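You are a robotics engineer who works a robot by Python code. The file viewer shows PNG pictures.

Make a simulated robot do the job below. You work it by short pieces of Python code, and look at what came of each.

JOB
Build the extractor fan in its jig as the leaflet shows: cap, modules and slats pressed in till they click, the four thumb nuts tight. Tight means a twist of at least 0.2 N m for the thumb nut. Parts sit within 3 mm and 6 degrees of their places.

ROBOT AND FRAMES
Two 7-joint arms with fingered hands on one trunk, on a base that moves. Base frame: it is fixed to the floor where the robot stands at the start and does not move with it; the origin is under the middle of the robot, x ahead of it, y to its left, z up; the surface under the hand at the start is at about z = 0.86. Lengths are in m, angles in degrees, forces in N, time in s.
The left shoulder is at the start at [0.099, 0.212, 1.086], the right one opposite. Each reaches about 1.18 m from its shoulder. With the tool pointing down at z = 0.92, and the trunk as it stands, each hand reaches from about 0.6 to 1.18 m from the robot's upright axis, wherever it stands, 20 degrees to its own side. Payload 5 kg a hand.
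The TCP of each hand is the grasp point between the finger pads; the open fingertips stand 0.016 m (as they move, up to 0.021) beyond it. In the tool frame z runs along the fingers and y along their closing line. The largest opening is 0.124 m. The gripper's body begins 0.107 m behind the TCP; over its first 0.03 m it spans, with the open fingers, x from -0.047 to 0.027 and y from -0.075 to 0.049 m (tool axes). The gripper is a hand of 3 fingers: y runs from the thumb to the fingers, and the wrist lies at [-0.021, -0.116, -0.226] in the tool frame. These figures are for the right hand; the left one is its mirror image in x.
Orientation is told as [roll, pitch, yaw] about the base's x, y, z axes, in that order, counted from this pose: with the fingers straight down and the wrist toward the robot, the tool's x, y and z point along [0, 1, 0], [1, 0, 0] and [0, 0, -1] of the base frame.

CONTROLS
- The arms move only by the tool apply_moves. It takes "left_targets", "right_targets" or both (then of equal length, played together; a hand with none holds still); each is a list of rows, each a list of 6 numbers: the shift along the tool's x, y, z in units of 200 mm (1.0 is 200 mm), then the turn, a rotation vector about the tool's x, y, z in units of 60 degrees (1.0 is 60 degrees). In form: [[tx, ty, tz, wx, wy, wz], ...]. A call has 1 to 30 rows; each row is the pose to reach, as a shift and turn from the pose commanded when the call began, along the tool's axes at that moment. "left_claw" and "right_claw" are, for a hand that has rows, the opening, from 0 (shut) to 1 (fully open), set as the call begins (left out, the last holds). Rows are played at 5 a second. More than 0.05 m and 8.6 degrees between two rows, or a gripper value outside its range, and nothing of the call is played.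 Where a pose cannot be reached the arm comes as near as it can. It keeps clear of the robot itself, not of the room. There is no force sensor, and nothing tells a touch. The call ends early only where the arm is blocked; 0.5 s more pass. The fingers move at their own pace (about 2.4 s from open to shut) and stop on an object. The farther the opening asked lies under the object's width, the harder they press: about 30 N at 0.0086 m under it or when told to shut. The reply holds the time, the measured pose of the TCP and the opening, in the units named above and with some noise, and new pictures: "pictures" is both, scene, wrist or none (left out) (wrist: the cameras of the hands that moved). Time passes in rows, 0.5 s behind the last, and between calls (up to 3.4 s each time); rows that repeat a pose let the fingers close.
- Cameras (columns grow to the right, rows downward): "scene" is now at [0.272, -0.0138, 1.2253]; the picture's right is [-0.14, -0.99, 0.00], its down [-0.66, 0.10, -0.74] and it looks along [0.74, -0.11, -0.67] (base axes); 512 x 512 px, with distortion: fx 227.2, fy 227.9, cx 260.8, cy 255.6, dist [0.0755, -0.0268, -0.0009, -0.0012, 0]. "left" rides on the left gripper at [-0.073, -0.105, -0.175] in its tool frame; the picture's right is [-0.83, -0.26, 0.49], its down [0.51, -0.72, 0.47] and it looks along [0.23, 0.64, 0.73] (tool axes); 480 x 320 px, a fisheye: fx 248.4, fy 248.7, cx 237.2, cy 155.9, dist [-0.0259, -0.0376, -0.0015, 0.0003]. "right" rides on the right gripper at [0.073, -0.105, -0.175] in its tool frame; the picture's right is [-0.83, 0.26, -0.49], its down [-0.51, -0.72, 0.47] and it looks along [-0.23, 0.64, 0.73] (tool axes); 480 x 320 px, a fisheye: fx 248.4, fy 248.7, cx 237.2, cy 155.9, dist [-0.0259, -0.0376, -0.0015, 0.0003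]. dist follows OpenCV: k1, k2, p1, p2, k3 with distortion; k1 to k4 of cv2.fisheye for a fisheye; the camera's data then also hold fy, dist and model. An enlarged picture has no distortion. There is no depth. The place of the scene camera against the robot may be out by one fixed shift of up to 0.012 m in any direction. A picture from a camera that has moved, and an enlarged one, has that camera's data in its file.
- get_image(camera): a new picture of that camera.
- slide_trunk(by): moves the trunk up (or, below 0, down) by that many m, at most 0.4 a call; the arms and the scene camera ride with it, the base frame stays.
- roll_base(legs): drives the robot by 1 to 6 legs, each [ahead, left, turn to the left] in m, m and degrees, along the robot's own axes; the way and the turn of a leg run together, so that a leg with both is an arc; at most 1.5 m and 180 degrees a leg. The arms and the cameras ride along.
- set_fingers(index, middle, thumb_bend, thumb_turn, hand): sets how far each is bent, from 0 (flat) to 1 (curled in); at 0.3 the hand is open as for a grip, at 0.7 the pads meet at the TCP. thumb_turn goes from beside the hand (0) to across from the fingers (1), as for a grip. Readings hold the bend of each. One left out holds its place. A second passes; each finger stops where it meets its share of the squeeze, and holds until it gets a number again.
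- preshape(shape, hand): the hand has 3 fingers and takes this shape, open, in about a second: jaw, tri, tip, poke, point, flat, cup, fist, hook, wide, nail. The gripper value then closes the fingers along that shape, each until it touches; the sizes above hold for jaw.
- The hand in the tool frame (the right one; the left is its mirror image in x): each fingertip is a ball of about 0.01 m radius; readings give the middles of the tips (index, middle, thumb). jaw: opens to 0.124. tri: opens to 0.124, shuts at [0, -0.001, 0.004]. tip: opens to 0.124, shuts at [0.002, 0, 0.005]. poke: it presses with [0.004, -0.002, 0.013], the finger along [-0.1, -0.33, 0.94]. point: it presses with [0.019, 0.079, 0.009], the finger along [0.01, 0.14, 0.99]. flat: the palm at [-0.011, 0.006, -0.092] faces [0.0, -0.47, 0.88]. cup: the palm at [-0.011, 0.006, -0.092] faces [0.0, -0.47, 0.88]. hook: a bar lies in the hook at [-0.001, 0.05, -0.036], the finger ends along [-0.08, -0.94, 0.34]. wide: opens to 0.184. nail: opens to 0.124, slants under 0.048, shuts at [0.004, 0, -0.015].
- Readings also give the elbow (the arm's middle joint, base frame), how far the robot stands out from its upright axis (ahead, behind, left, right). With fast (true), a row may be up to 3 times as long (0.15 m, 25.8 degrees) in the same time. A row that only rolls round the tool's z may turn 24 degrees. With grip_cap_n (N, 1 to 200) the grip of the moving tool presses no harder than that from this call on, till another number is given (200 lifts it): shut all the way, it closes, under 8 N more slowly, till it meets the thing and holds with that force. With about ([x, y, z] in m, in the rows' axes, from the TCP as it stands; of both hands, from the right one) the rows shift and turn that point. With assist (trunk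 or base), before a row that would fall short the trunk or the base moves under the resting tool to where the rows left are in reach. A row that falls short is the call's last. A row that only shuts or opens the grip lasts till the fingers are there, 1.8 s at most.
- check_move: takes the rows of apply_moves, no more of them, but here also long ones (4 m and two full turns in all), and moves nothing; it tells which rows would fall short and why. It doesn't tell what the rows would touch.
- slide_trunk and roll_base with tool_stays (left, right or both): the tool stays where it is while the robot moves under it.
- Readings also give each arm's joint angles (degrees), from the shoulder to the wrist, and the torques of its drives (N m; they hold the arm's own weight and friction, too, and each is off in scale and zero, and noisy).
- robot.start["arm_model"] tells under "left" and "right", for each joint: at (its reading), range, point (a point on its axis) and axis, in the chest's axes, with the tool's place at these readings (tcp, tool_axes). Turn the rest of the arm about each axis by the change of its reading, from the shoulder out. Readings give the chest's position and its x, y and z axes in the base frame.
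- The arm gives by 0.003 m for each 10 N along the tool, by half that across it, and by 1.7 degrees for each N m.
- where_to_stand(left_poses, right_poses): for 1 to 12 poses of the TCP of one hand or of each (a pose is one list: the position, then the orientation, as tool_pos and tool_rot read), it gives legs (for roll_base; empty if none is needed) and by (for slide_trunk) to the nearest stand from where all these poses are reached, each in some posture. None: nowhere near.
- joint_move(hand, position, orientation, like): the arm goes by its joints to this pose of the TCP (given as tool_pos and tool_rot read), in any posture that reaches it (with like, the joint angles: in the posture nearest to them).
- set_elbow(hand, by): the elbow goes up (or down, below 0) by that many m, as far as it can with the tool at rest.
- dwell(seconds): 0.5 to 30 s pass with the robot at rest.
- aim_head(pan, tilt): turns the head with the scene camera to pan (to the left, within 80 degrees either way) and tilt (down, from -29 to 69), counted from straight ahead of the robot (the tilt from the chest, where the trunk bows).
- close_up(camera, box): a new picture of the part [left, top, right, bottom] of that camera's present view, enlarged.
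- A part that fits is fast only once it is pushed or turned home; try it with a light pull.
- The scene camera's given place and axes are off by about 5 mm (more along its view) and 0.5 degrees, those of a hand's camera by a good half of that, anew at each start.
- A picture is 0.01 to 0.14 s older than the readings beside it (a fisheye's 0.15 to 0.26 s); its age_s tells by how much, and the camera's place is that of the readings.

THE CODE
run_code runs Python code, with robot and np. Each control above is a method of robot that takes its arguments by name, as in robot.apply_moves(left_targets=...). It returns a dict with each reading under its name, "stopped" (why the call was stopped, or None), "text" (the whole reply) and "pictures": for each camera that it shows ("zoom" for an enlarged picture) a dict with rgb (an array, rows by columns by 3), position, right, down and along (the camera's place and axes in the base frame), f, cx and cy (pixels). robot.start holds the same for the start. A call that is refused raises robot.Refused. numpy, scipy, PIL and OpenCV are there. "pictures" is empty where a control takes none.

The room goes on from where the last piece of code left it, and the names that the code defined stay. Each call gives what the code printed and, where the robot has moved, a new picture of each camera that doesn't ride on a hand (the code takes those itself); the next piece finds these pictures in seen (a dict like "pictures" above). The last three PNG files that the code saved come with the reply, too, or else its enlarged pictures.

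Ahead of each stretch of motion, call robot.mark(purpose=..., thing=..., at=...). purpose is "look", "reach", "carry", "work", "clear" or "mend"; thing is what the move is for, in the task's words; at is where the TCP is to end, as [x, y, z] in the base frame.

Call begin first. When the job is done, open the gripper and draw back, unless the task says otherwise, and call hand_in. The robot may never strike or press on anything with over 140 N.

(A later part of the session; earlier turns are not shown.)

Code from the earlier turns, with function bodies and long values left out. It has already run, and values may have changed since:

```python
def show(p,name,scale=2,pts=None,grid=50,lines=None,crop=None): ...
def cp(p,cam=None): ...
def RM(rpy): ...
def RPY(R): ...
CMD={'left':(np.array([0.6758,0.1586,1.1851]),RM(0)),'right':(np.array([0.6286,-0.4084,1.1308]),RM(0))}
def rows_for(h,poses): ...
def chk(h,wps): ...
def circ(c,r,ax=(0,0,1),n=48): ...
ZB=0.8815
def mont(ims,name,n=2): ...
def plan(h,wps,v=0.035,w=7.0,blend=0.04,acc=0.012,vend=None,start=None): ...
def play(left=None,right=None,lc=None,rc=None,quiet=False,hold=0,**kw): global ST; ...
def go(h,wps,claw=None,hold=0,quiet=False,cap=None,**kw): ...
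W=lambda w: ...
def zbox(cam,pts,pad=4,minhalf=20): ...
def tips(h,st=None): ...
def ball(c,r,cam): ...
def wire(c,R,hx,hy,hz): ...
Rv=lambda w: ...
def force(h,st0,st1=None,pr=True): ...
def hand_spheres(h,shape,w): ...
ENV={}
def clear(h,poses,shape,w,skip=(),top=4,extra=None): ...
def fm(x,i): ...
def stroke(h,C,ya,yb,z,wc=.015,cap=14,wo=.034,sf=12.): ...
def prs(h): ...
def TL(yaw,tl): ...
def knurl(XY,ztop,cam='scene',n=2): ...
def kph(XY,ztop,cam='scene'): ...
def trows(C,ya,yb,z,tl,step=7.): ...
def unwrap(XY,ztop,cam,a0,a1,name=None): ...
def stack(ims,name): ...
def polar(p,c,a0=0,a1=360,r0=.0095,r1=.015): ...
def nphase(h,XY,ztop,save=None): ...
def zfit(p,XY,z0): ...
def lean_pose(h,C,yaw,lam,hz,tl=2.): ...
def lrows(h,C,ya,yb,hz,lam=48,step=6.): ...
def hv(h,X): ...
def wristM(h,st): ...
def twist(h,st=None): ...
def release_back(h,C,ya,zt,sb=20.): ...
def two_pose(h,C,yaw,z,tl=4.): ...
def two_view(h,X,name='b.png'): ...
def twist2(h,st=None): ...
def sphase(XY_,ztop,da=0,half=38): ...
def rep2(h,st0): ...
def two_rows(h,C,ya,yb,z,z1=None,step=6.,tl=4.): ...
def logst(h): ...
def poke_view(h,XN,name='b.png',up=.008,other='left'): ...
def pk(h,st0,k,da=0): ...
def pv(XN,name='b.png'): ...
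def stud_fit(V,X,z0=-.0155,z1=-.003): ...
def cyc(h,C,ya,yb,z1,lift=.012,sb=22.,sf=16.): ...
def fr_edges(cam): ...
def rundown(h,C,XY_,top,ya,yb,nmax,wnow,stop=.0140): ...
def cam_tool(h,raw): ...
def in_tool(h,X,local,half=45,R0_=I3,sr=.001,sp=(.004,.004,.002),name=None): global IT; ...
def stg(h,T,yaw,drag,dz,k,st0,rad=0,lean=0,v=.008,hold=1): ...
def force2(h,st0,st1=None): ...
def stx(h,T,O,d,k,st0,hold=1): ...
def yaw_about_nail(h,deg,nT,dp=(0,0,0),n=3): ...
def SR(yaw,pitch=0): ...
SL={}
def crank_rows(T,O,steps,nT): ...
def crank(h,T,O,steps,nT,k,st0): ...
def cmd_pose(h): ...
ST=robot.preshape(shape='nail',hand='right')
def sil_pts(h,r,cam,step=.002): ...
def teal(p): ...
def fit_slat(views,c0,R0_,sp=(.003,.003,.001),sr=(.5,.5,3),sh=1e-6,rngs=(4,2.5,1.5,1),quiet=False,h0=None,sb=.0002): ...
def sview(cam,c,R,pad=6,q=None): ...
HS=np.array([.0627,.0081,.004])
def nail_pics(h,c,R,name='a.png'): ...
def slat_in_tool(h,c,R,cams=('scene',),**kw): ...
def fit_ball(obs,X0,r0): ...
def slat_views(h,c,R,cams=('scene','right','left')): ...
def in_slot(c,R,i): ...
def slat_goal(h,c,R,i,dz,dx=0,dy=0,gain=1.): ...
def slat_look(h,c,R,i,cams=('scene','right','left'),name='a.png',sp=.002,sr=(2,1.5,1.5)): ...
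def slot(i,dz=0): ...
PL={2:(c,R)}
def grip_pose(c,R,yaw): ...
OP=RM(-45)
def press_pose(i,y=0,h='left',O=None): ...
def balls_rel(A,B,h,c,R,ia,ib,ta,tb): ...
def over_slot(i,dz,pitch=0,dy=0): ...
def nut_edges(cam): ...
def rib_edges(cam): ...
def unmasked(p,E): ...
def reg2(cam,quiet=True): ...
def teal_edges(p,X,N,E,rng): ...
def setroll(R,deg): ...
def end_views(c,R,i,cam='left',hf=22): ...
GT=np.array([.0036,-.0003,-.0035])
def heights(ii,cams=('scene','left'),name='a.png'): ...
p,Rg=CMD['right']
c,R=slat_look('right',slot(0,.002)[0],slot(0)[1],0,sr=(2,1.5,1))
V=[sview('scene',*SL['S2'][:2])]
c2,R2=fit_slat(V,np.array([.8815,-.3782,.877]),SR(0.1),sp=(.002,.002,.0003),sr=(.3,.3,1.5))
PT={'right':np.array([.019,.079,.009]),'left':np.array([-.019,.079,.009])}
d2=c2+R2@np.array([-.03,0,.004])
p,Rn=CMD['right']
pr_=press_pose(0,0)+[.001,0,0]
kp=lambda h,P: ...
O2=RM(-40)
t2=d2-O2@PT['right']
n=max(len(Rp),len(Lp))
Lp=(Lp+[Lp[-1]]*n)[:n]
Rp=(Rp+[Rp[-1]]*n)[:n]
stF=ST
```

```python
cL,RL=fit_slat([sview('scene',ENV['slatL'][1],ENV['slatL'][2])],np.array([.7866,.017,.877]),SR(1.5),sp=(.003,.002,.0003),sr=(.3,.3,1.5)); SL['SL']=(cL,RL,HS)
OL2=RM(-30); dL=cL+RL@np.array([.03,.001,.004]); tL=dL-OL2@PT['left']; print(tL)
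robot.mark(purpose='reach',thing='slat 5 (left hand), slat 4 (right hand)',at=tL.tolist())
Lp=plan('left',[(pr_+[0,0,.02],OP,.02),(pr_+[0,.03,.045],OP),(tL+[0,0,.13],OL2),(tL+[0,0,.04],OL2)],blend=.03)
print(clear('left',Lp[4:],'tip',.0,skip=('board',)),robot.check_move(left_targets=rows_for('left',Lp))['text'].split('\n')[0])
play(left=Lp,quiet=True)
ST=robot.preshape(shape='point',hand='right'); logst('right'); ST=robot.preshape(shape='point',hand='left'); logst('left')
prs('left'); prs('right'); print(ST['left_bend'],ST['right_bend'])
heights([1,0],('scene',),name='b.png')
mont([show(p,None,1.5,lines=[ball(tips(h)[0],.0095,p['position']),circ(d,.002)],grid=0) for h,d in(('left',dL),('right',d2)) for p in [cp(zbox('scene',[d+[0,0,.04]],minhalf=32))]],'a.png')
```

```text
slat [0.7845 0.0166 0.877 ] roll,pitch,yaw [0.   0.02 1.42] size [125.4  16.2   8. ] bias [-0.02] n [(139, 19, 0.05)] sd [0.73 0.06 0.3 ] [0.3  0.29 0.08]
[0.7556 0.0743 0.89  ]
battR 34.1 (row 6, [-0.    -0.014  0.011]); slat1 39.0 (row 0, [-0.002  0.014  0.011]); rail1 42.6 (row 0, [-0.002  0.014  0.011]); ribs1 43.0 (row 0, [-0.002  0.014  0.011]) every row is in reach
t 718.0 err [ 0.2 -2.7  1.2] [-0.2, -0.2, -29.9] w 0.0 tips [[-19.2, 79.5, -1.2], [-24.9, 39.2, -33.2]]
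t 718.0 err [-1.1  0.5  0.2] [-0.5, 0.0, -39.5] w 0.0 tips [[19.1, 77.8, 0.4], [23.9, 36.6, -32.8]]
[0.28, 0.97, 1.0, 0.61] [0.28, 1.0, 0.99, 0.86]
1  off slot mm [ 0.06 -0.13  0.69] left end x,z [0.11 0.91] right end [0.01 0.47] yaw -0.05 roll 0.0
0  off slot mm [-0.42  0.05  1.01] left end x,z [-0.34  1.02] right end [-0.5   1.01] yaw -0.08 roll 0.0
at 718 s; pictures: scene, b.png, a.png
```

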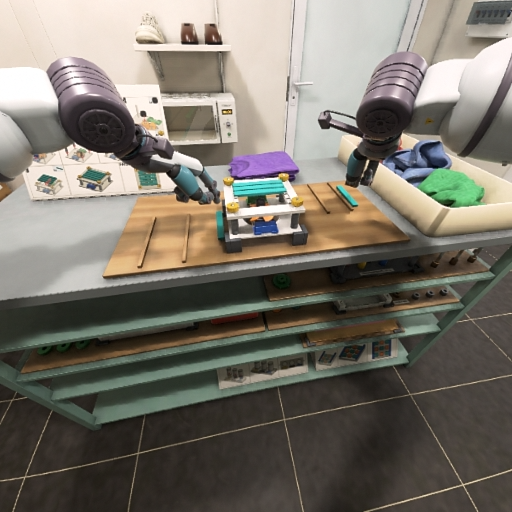

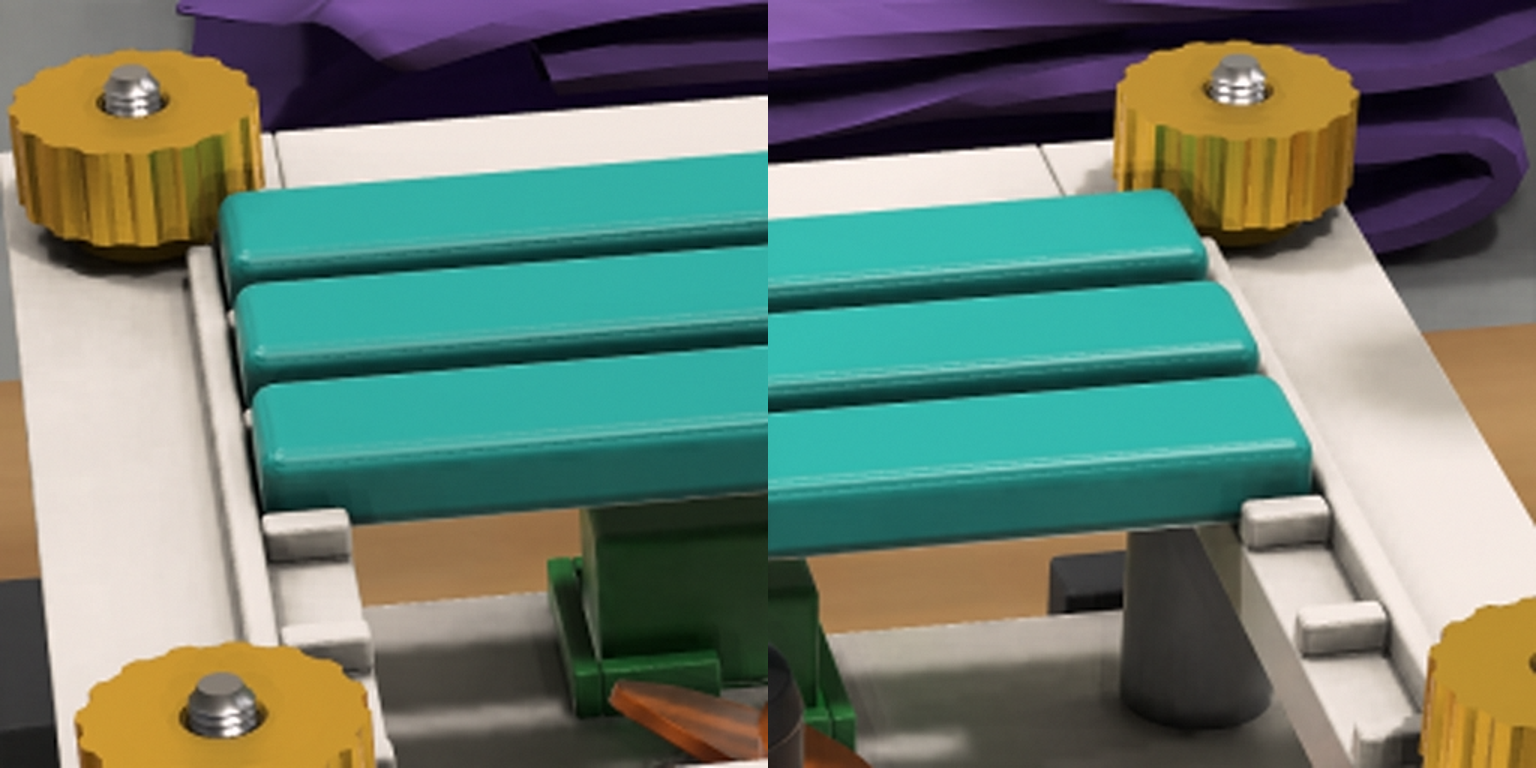

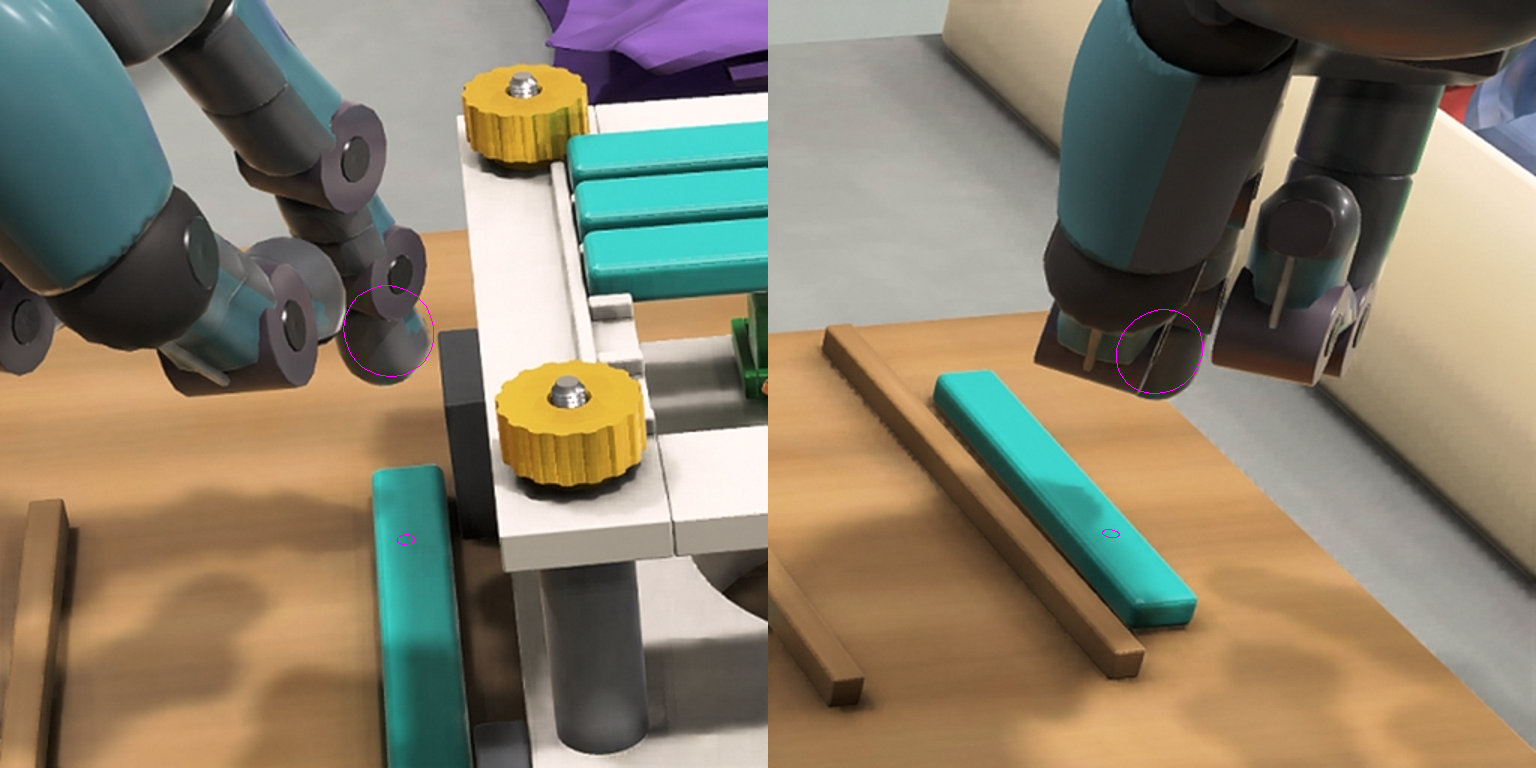

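```python
stF=ST
aL=np.r_[tL[:2]+[0,.0008],.8850]; aR=np.r_[t2[:2]+[.0005,-.0005],.8872]
DL=np.array([.112,.011,0]); DR=np.array([-.110,-.010,0])
robot.mark(purpose='work',thing='slats 4 and 5 (slide them into the open)',at=(aR+DR).tolist())
Lp=plan('left',[(aL+[0,0,.012],OL2),(aL,OL2,.006),(aL+DL*.18,OL2,.008)],v=.02,blend=.002); Rp=plan('right',[(aR+[0,0,.012],O2),(aR,O2,.006),(aR+DR*.18,O2,.008)],v=.02,blend=.002)
play(left=Lp,right=Rp,quiet=True); prs('left'); prs('right'); force('left',stF); force('right',stF)
for k,D in(('SL',DL),('S2',DR)):
    c,R=fit_slat([sview('scene',SL[k][0]+D*.15,SL[k][1],pad=10)],SL[k][0]+D*.15,SL[k][1],sp=(.008,.003,.0003),sr=(.3,.3,3),rngs=(6,4,2,1)); print(k,'moved',((c-SL[k][0])*1000).round(1))
mont([show(p,None,1.5,lines=wire(*SL[k][:2],*HS)[:1],grid=0) for k,d in(('SL',dL),('S2',d2)) for p in [cp(zbox('scene',[d+[0,0,.01]],minhalf=32))]],'a.png')
```

```text
t 719.9 err [-3.4 -1.2  3.7] [-0.4, -0.6, -30.2] w 0.0 tips [[-19.1, 76.5, -0.2], [-23.1, 38.0, -33.6]]
t 719.9 err [-0.3  1.7  0.6] [-0.3, -0.4, -39.3] w 0.0 tips [[19.1, 77.8, 0.4], [23.9, 36.6, -32.8]]
force on hand [-0.9 -1.   2.3] resid [-1.05  1.57  0.06  1.19 -0.13  0.07  0.14]
force on hand [ 2.  -0.3  2.4] resid [-0.85  0.    0.34  0.08 -0.01  0.03  0.03]
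slat [0.7905 0.0168 0.8769] roll,pitch,yaw [0.01 0.04 1.22] size [125.4  16.2   8. ] bias [-0.03] n [(124, 20, 0.07)] sd [0.59 0.06 0.3 ] [0.3  0.26 0.1 ]
SL moved [ 6.   0.2 -0. ]
slat [ 0.8788 -0.3773  0.8769] roll,pitch,yaw [-0.02  0.2  -0.19] size [125.4  16.2   8. ] bias [-0.05] n [(86, 26, 0.03)] sd [0.57 0.32 0.3 ] [0.3  0.14 0.17]
S2 moved [-0.6  0.3  0. ]
at 720 s; pictures: scene, a.png
```

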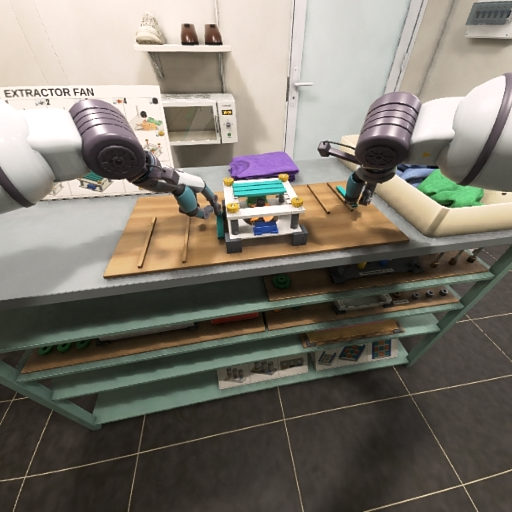

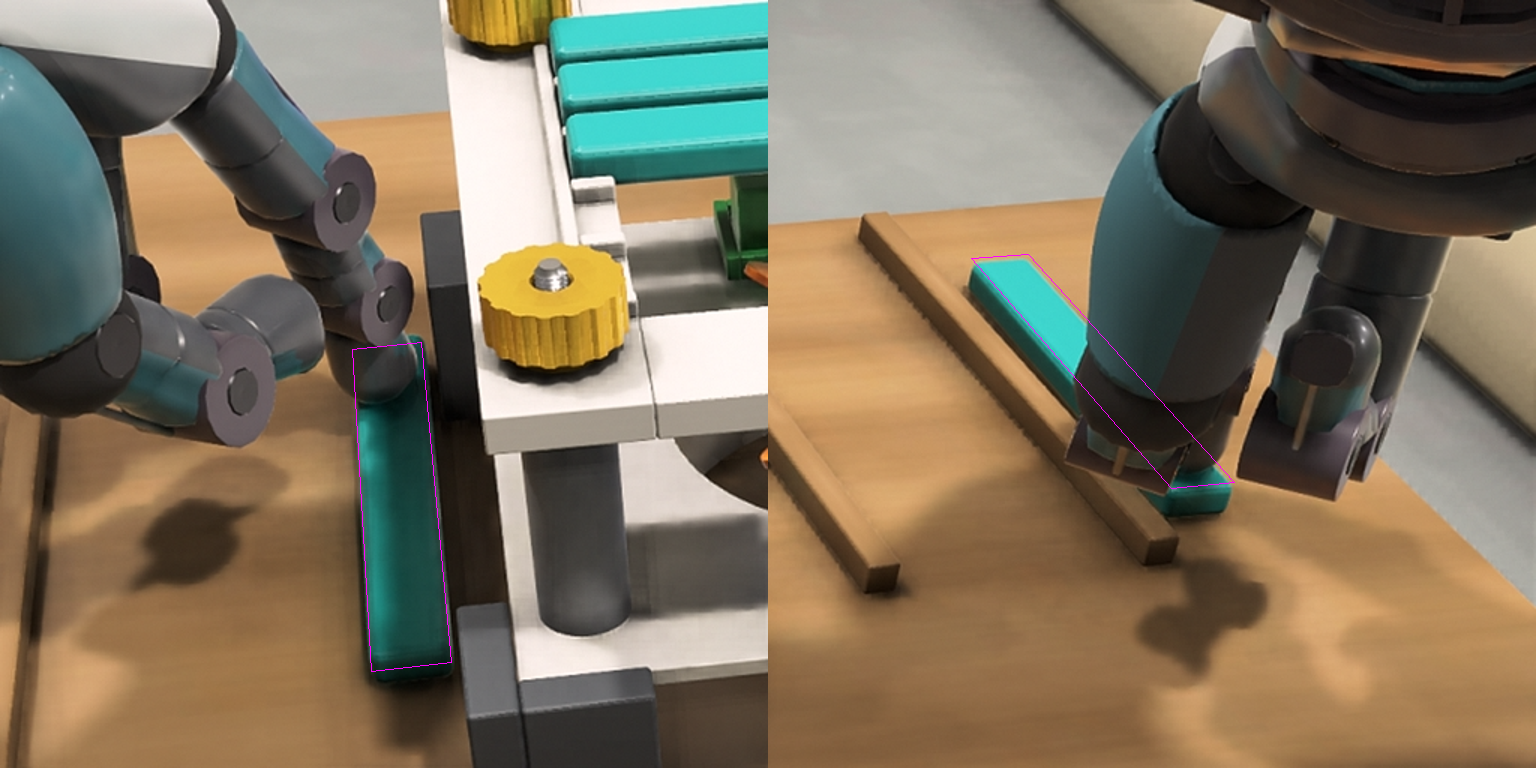

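```python
_hs=hand_spheres
def hand_spheres(h,shape,w):
    if shape not in('point','nail'): return _hs(h,shape,w)
    S=[]
    def chain(pts):
        for (a,ra),(b,rb) in zip(pts[:-1],pts[1:]):
            for t in np.linspace(0,1,4): S.append([*(np.array(a)*(1-t)+np.array(b)*t),ra*(1-t)+rb*t])
    if shape=='point':
        chain([((.019,.079,0),.0097),((.019,.076,-.022),.0115),((.018,.069,-.05),.0125),((.011,.045,-.092),.018)])
        chain([((.024,.037,-.033),.0115),((.018,.012,-.026),.013),((.008,-.025,-.055),.017),((0,-.04,-.1),.024)])
    else:
        ty=w/2+.0105
        chain([((.005,ty,-.014),.0097),((.006,ty+.023,-.016),.0115),((.008,ty+.034,-.042),.0125),((.01,.04,-.088),.017)])
        chain([((.003,-ty-.001,-.016),.0115),((-.005,-ty-.025,-.016),.0135),((-.003,-.048,-.06),.017),((0,-.043,-.105),.022)])
    chain([((-.014,.04,-.088),.015),((-.013,.031,-.037),.0125),((-.013,-.006,-.048),.0115),((-.013,-.005,-.065),.01)])
    for x in(-.017,.01): chain([((x,.035,-.095),.02),((x,-.05,-.135),.028)])
    chain([((-.01,-.06,-.16),.042),((-.021,-.116,-.226),.055)]); chain([((.03,-.09,-.18),.012),((.073,-.105,-.18),.022)])
    S=np.array(S)
    if h=='left': S[:,0]*=-1
    return S
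SL['SL']=(np.array([.7905,.0168,.8769]),SR(1.22),HS); SL['S2']=(np.array([.8795,-.3776,.8769]),SR(-.2),HS)
ENV['slatL']=('b',*SL['SL']); ENV['S2']=('b',*SL['S2']); ENV['slat0']=('b',*PL[0],HS)
BP={'left':np.array([-.019,.079,0]),'right':np.array([.019,.078,0])}
OL3=RM([-9,0,0]); bL0=np.array([.7125,.0168,ZB+.0115]); bL1=bL0+[.112,0,0]
bR0=np.array([.958,-.3792,ZB+.0115]); bR1=np.array([.843,-.3792,ZB+.0115]); O3=RM(-30)
tcp=lambda h,b,O:(b-O@BP[h],O)
pL,pR=CMD['left'],CMD['right']
Lp=plan('left',[(pL[0]+[0,0,.012],pL[1]),tcp('left',np.array([.80,.026,.904]),RM([-5,0,-18])),tcp('left',bL0+[.004,.004,.018],OL3),tcp('left',bL0+[0,0,.012],OL3),(*tcp('left',bL0,OL3),.008)],v=.025,blend=.008)
Rp=plan('right',[(pR[0]+[0,0,.014],pR[1]),tcp('right',bR0+[0,0,.017],O3),(*tcp('right',bR0,O3),.008)],v=.025,blend=.008)
Lq=[tcp('left',bL0+(bL1-bL0)*t,OL3) for t in np.linspace(0,1,12)]; Rq=[tcp('right',bR0+(bR1-bR0)*t,O3) for t in np.linspace(0,1,12)]
print(len(Lp),len(Rp)); print(clear('left',Lp[1:],'point',0,top=6)); print(clear('left',Lq,'point',0,skip=('slatL',),top=6)); print(clear('right',Rp[1:],'point',0)); print(clear('right',Rq,'point',0,skip=('S2',)))
print(chk('left',[(p,R_) for p,R_ in Lp+Lq[::4]]).split('\n')[0],chk('right',[(p,R_) for p,R_ in Rp+Rq[::4]]).split('\n')[0])
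```

```text
10 9
board 1.8 (row 8, [-0.019  0.079  0.   ]); blky-11 4.5 (row 8, [-0.024  0.037 -0.033]); slatL 6.0 (row 8, [-0.019  0.079  0.   ]); blky11 6.9 (row 0, [-0.019  0.079  0.   ]); blkx-11 10.2 (row 8, [-0.024  0.037 -0.033]); plate 14.9 (row 7, [-0.019  0.078 -0.007])
blky11 0.1 (row 11, [-0.019  0.079  0.   ]); board 1.8 (row 0, [-0.019  0.079  0.   ]); blky-11 3.6 (row 4, [-0.022  0.029 -0.031]); blkx-11 10.1 (row 1, [-0.024  0.037 -0.033]); plate 12.9 (row 11, [-0.019  0.077 -0.015]); spFL 17.6 (row 3, [-0.024  0.037 -0.033])
board 1.8 (row 7, [0.019 0.079 0.   ]); S2 7.3 (row 7, [0.019 0.079 0.   ]); battR1 8.5 (row 7, [0.019 0.079 0.   ]); battR0 48.9 (row 7, [ 0.018  0.012 -0.026])
board 1.8 (row 0, [0.019 0.079 0.   ]); battR1 5.9 (row 11, [0.019 0.079 0.   ]); battR0 46.8 (row 10, [ 0.018  0.012 -0.026]); nutFR 85.9 (row 11, [ 0.073 -0.105 -0.18 ])
every row is in reach every row is in reach
at 720 s; pictures: scene
```

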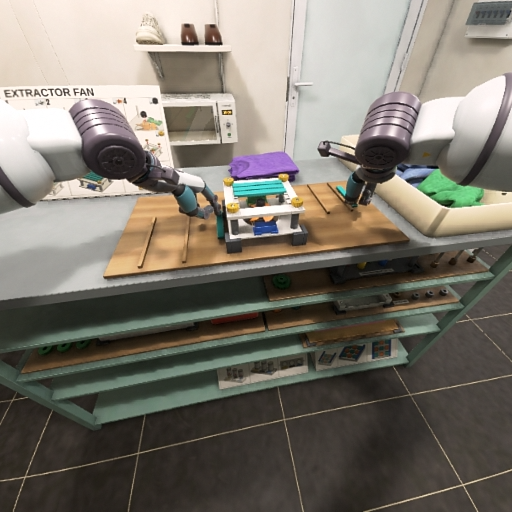

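```python
OL3=RM([-9,0,3.5]); bL0=np.array([.7125,.0165,ZB+.011]); bL1=bL0+[.112,.0075,0]
bR0=np.array([.958,-.3785,ZB+.0118]); bR1=np.array([.843,-.379,ZB+.0118])
robot.mark(purpose='work',thing='slats 4 and 5 (push them into the open)',at=tcp('right',bR1,O3)[0].tolist())
Lp=plan('left',[(pL[0]+[0,0,.012],pL[1]),tcp('left',np.array([.80,.026,.904]),RM([-5,0,-18])),tcp('left',bL0+[.004,.004,.018],OL3),tcp('left',bL0+[0,0,.012],OL3),(*tcp('left',bL0,OL3),.008),(*tcp('left',bL0*.9+bL1*.1,OL3),.006),(*tcp('left',(bL0+bL1)/2,OL3),.012)],v=.025,blend=.003)
Rp=plan('right',[(pR[0]+[0,0,.014],pR[1]),tcp('right',bR0+[0,0,.017],O3),(*tcp('right',bR0,O3),.008),(*tcp('right',bR0*.9+bR1*.1,O3),.006),(*tcp('right',(bR0+bR1)/2,O3),.012)],v=.025,blend=.003)
play(left=Lp,right=Rp,quiet=True); prs('left'); prs('right')
def track(k,d,sr=6):
    c0=SL[k][0]+d; c,R=fit_slat([sview('scene',c0,SL[k][1],pad=10)],c0,SL[k][1],sp=(.006,.004,.0003),sr=(.3,.3,sr),rngs=(7,5,3,2,1)); SL[k]=(c,R,HS); return c,R
track('SL',[.051,.004,0]); track('S2',[-.051,0,0])
mont([show(p,None,1.5,lines=wire(*SL[k][:2],*HS)[:1],grid=0) for k in('SL','S2') for p in [cp(zbox('scene',[SL[k][0]+[0,0,.01]],minhalf=32))]],'a.png')
```

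```text
t 723.6 err [-1.1 -1.3  2.6] [-9.2, 0.0, 3.7] w 0.1191 tips [[-17.7, 77.3, -0.4], [-23.1, 38.0, -33.6]]
t 723.6 err [-1.2  1.3  0.5] [-0.1, -0.3, -29.5] w 0.1188 tips [[18.9, 77.9, -1.0], [23.9, 36.6, -32.8]]
slat [0.8376 0.0173 0.8769] roll,pitch,yaw [ 0.01  0.02 -2.81] size [125.4  16.2   8. ] bias [-0.24] n [(80, 13, 0.05)] sd [0.84 0.11 0.3 ] [0.3  0.3  0.22]
slat [ 0.8272 -0.3777  0.8769] roll,pitch,yaw [-0.    0.19  0.67] size [125.4  16.2   8. ] bias [-0.05] n [(97, 22, 0.03)] sd [0.52 0.32 0.3 ] [0.3  0.17 0.19]
at 724 s; pictures: scene, a.png
```

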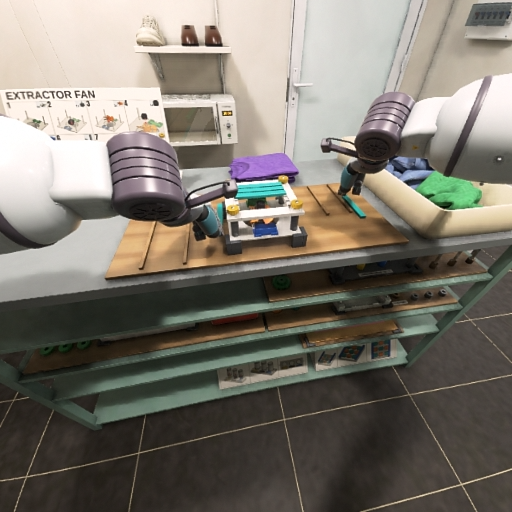

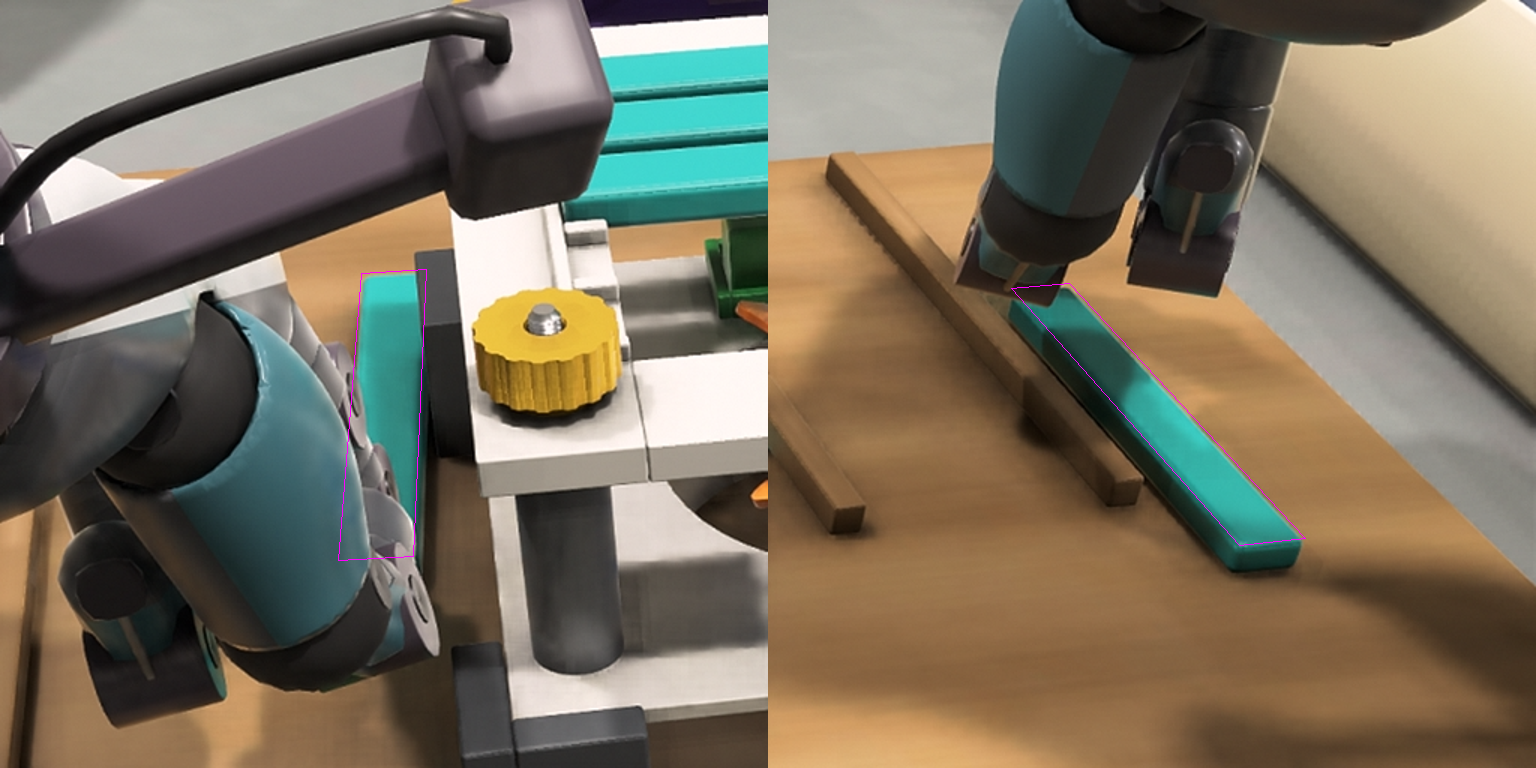

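```python
bL1=np.array([.838,.0203,ZB+.011]); bR1=np.array([.838,-.3805,ZB+.0118])
Lp=plan('left',[(*tcp('left',bL1,OL3),.014),tcp('left',bL1+[-.003,.004,.014],OL3),tcp('left',bL1+[0,.022,.05],RM([-6,0,-5]))],v=.025,blend=.003)
Rp=plan('right',[(*tcp('right',bR1,O3),.014),tcp('right',bR1+[.004,0,.014],O3),tcp('right',bR1+[.002,-.01,.045],RM(-40))],v=.025,blend=.003)
print(clear('left',Lp,'point',0,skip=('slatL','board')))
play(left=Lp,right=Rp,quiet=True); prs('left'); prs('right')
SL['SL']=(SL['SL'][0],SR(-9),HS)
track('SL',[.068,-.006,0]); track('S2',[-.062,-.002,0])
mont([show(p,None,1.5,lines=wire(*SL[k][:2],*HS)[:1],grid=0) for k,cm in(('SL','scene'),('S2','scene'),('SL','left'),('S2','right')) for p in [cp(zbox(cm,[SL[k][0]+[0,0,.01]],minhalf=32 if cm=='scene' else 80))]],'a.png')
```

```text
blky11 3.4 (row 4, [-0.019  0.079  0.   ]); blky-11 5.2 (row 0, [-0.018  0.012 -0.026]); plate 13.8 (row 4, [-0.022  0.029 -0.031]); blkx11 16.7 (row 5, [-0.019  0.079  0.   ])
t 725.9 err [0.5 0.4 4.1] [-6.4, -0.1, -4.8] w 0.1191 tips [[-17.7, 77.3, -0.4], [-23.1, 38.0, -33.6]]
t 725.9 err [-1.5 -0.4  1.9] [0.0, 0.2, -39.6] w 0.1188 tips [[18.8, 77.5, -0.3], [23.9, 36.6, -32.8]]
slat [0.9011 0.0148 0.8768] roll,pitch,yaw [ 0.   -0.07 -4.42] size [125.4  16.2   8. ] bias [-0.3] n [(135, 32, 0.06)] sd [0.57 0.07 0.3 ] [0.3  0.13 0.09]
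slat [ 0.7712 -0.38    0.8769] roll,pitch,yaw [-0.01  0.23  0.31] size [125.4  16.2   8. ] bias [-0.04] n [(156, 34, 0.02)] sd [0.44 0.31 0.3 ] [0.29 0.11 0.14]
at 726 s; pictures: scene, a.png
```

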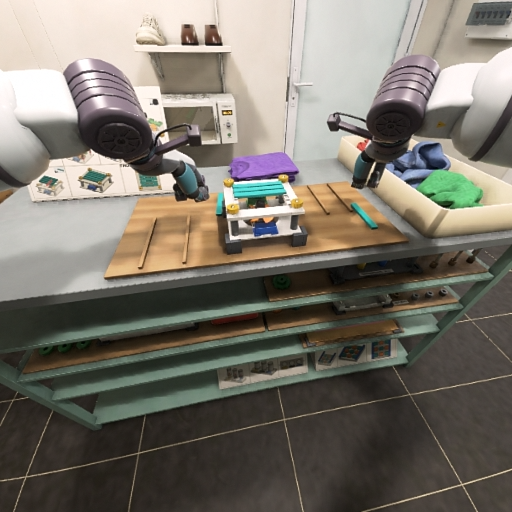

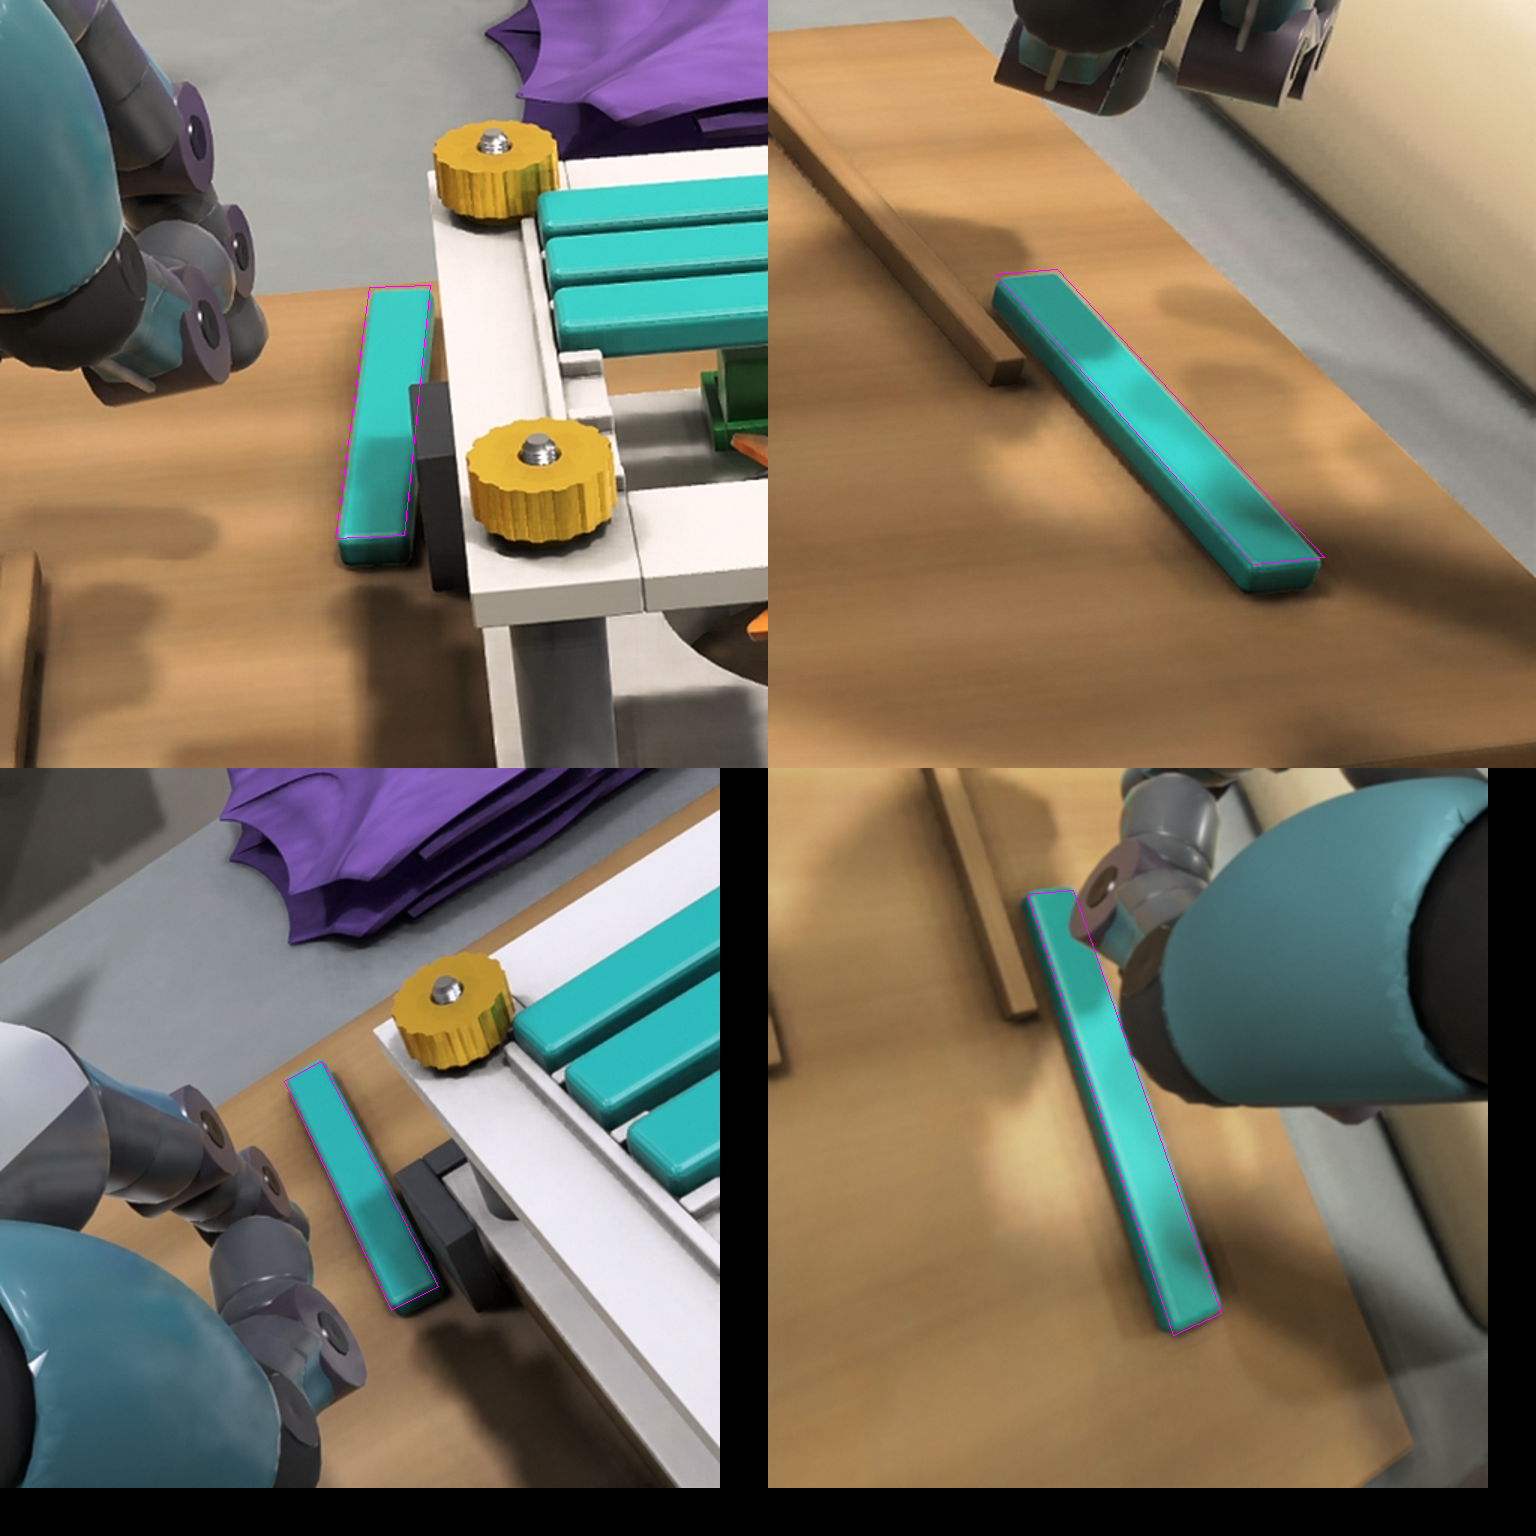

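```python
ENV['slatL']=('b',*SL['SL']); ENV['S2']=('b',*SL['S2'])
gR=grip_pose(*SL['S2'][:2],-90); GT=GT*[-1,1,1]; gL=grip_pose(*SL['SL'][:2],-90); GT=GT*[-1,1,1]
gR=(gR[0],RM(RPY(gR[1])[2]-1)); gL=(gL[0],RM(RPY(gL[1])[2]+1)); print(gR[0],RPY(gR[1]),gL[0],RPY(gL[1]))
Lp=plan('left',[(np.r_[.85,.09,.925],-55),(gL[0]+[.003,.035,.035],gL[1]),(gL[0]+[0,0,.022],gL[1],.015),(gL[0]+[0,0,.011],gL[1],.008)],v=.025,blend=.015)
Rp=plan('right',[(gR[0]+[0,0,.035],gR[1],.01),(gR[0]+[0,0,.011],gR[1],.005)],v=.025,blend=.01)
print(len(Lp),len(Rp))
for i,w in((0,.12),(3,.09),(6,.06),(9,.022)): print(i,clear('left',Lp[i:i+4] if i<9 else Lp[i:],'nail',w,top=3),'|',clear('right',Rp[i:i+4] if i<9 else Rp[i:],'nail',w,top=3))
print(clear('left',[gL],'nail',.021,top=5)); print(clear('right',[gR],'nail',.021))
print(chk('left',Lp).split('\n')[0],chk('right',Rp).split('\n')[0])
```

```text
[ 0.7676 -0.3804  0.8734] [  0.       0.     -90.6898] [0.9046 0.0142 0.8733] [  0.       0.     -93.4184]
18 23
0 frameB 35.2 (row 3, [-0.007  0.097 -0.025]); blky11 36.0 (row 3, [-0.006  0.086 -0.015]); blkx11 39.6 (row 3, [-0.006  0.094 -0.016]) | basket 51.3 (row 3, [ 0.008  0.104 -0.042]); S2 53.1 (row 1, [ 0.005  0.07  -0.014]); board 54.7 (row 3, [-0.005 -0.096 -0.016])
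3 frameB 31.4 (row 1, [-0.007  0.086 -0.033]); blky11 33.1 (row 3, [-0.006  0.078 -0.016]); blkx11 35.9 (row 3, [-0.006  0.078 -0.016]) | S2 49.2 (row 3, [ 0.005  0.056 -0.014]); basket 50.0 (row 3, [ 0.008  0.09  -0.042]); board 51.2 (row 3, [-0.005 -0.08  -0.016])
6 blky11 26.4 (row 3, [-0.006  0.064 -0.016]); frameB 27.2 (row 3, [-0.009  0.063 -0.057]); blkx11 28.2 (row 3, [-0.006  0.064 -0.016]) | S2 44.0 (row 3, [ 0.005  0.04  -0.014]); board 47.7 (row 3, [-0.005 -0.066 -0.016]); basket 52.7 (row 3, [ 0.008  0.075 -0.042])
9 slatL 12.5 (row 8, [-0.003 -0.022 -0.016]); board 14.0 (row 8, [ 0.005 -0.046 -0.016]); blkx11 21.0 (row 8, [-0.007  0.048 -0.025]) | S2 12.5 (row 13, [ 0.003 -0.022 -0.016]); board 14.1 (row 13, [-0.005 -0.046 -0.016]); battR1 20.3 (row 13, [ 0.003 -0.022 -0.016])
board 3.0 (row 0, [ 0.005 -0.046 -0.016]); slatL 4.5 (row 0, [-0.003 -0.022 -0.016]); blkx11 20.3 (row 0, [-0.007  0.051 -0.033]); frameB 22.1 (row 0, [-0.01   0.035 -0.095]); blky11 26.9 (row 0, [-0.005  0.021 -0.014])
board 3.1 (row 0, [-0.005 -0.046 -0.016]); S2 4.5 (row 0, [ 0.003 -0.022 -0.016]); battR1 15.0 (row 0, [ 0.003 -0.022 -0.016]); battR0 38.5 (row 0, [-0.005 -0.046 -0.016])
every row is in reach every row is in reach
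at 726 s; pictures: scene
```

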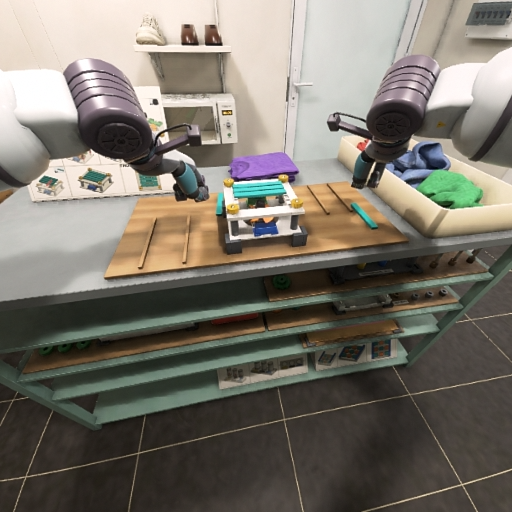

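```python
robot.mark(purpose='reach',thing='slats 4 and 5',at=gR[0].tolist())
ST=robot.preshape(shape='nail',hand='left'); logst('left'); ST=robot.preshape(shape='nail',hand='right'); logst('right')
Rp=plan('right',[(gR[0]+[0,0,.035],gR[1],.02),(gR[0]+[0,0,.011],gR[1],.005)],v=.025,blend=.01)
play(left=Lp,right=Rp,lc=W(.021),rc=W(.021),hold=1,quiet=True,grip_cap_n=200); prs('left'); prs('right')
cR,RR,pos,Rh=slat_in_tool('right',*SL['S2'][:2]); AR,BR_=nail_pics('right',cR,RR,'a.png')
cL,RL,pos,Rh=slat_in_tool('left',*SL['SL'][:2]); AL,BL_=nail_pics('left',cL,RL,'b.png')
```

```text
t 731.9 err [-1.9 -0.3  2.2] [-0.2, -0.1, -93.1] w 0.0217 tips [[-5.7, 20.8, -13.8], [-3.3, -22.1, -16.4]]
t 731.9 err [ 0.4 -1.2  0.1] [0.2, -0.1, -90.1] w 0.0217 tips [[5.1, 19.9, -14.6], [2.8, -20.4, -17.2]]
slat [ 0.7724 -0.3822  0.8749] roll,pitch,yaw [-0.1   0.74 -0.44] size [125.4  16.2   8. ] bias [ 0.32 -0.07] n [(93, 18, 0.16), (92, 18, 0.08)] sd [0.14 0.21 0.28] [0.49 0.3  0.21]
  in tool mm [ 3.3  0.9 10. ] long axis [1.    0.006 0.016] up [ 0.016  0.    -1.   ]
slat [0.901  0.0144 0.8788] roll,pitch,yaw [ 0.02 -0.35 -4.38] size [125.4  16.2   8. ] bias [ 0.13 -0.3 ] n [(87, 18, 0.06), (88, 16, 0.07)] sd [0.15 0.07 0.18] [0.5  0.24 0.09]
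  in tool mm [-1.4  0.4  9.8] long axis [ 1.     0.022 -0.01 ] up [-0.01   0.002 -1.   ]
at 732 s; pictures: scene, a.png, b.png
```

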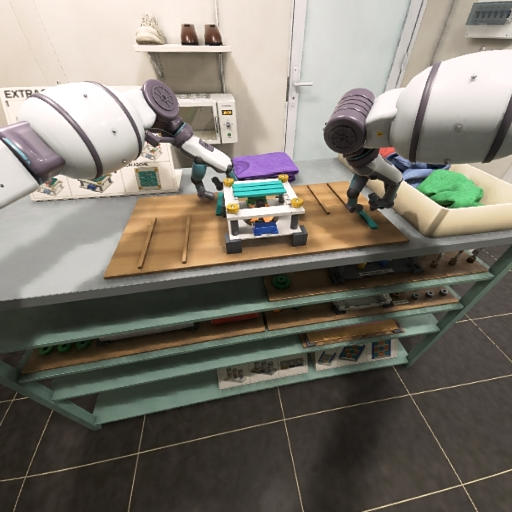

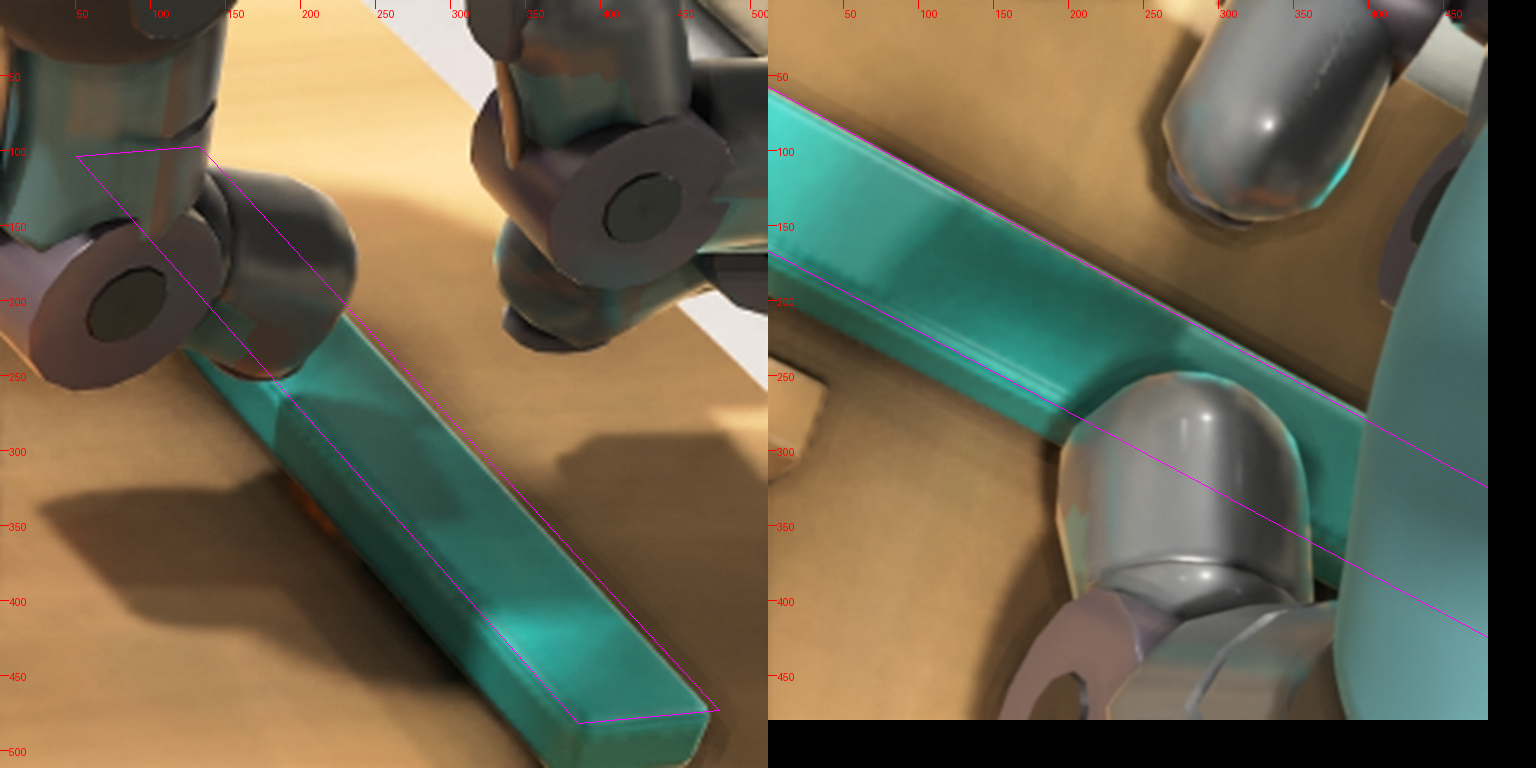

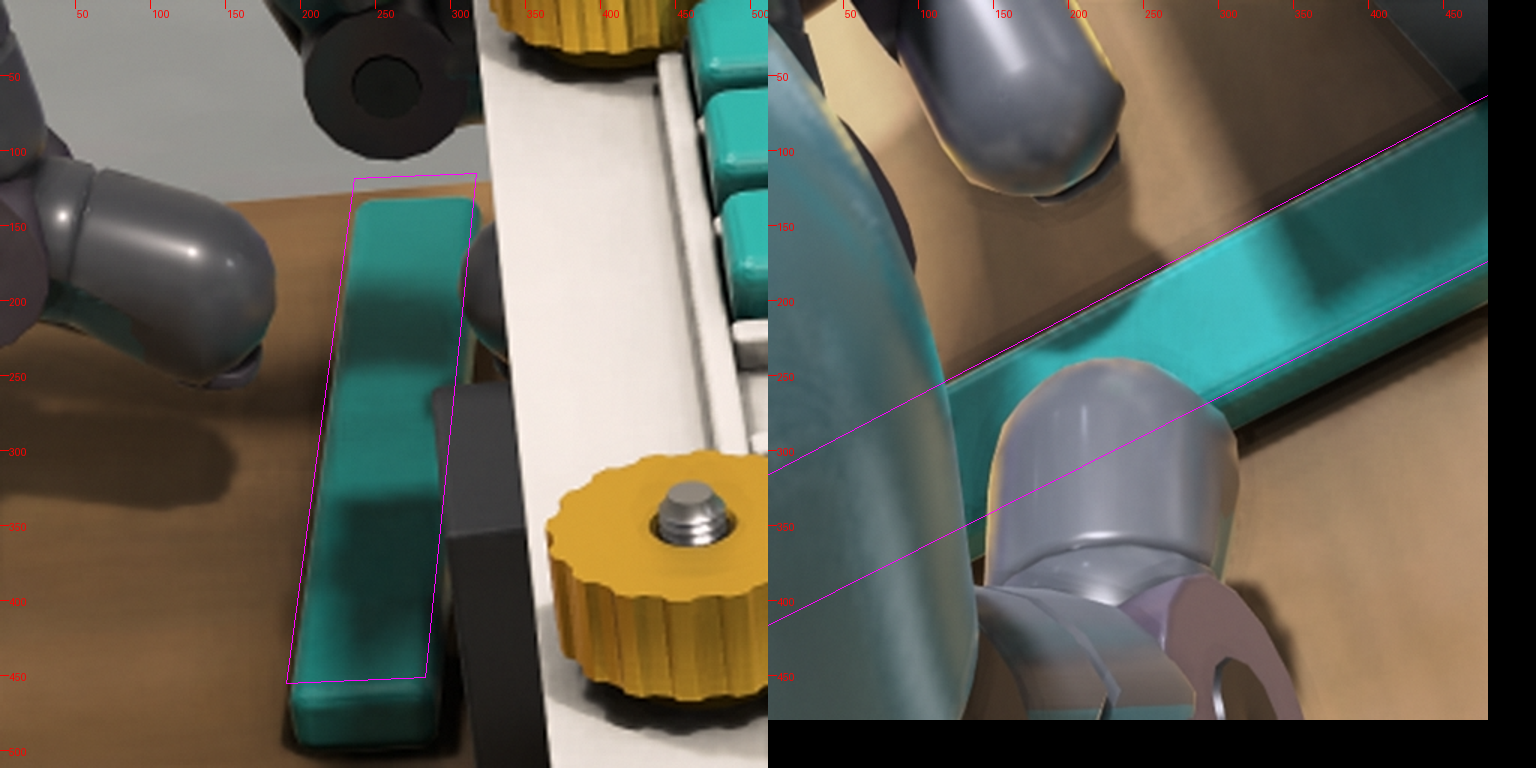

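```python
mR=balls_rel(AR,BR_,'right',cR,RR,[(507,228),(497,255),(500,285),(515,312),(545,335)],[(1164,125),(1175,165),(1205,200),(1245,219),(1290,217),(1325,200)],
 [(300,178),(340,215),(356,260),(348,305),(320,345),(285,370)],[(1060,470),(1078,425),(1120,390),(1170,372),(1220,380),(1270,412),(1300,470)])
mL=balls_rel(AL,BL_,'left',cL,RL,[(480,230),(465,260),(463,290),(475,325),(495,350)],[(1124,95),(1115,135),(1090,170),(1050,192),(1005,194),(968,180)],
 [(225,205),(258,230),(274,270),(273,315),(258,345),(225,368),(190,372)],[(1003,425),(1030,390),(1075,365),(1120,359),(1165,372),(1205,405),(1235,450)])
show(AL,'a.png',1)
```

```text
index slat centre from ball, tool axes [  0.2 -20.1  23.8] r 9.9
thumb slat centre from ball, tool axes [ 2.1 23.1 26.2] r 11.3
mean [ 1.1  1.5 25. ] (S1 grip: [0.7 -0.2 10.4])
index slat centre from ball, tool axes [  3.2 -21.5  22.2] r 9.8
thumb slat centre from ball, tool axes [ 1.3 21.9 23.6] r 11.0
mean [ 2.3  0.2 22.9] (S1 grip: [0.7 -0.2 10.4])
at 732 s; pictures: a.png
```

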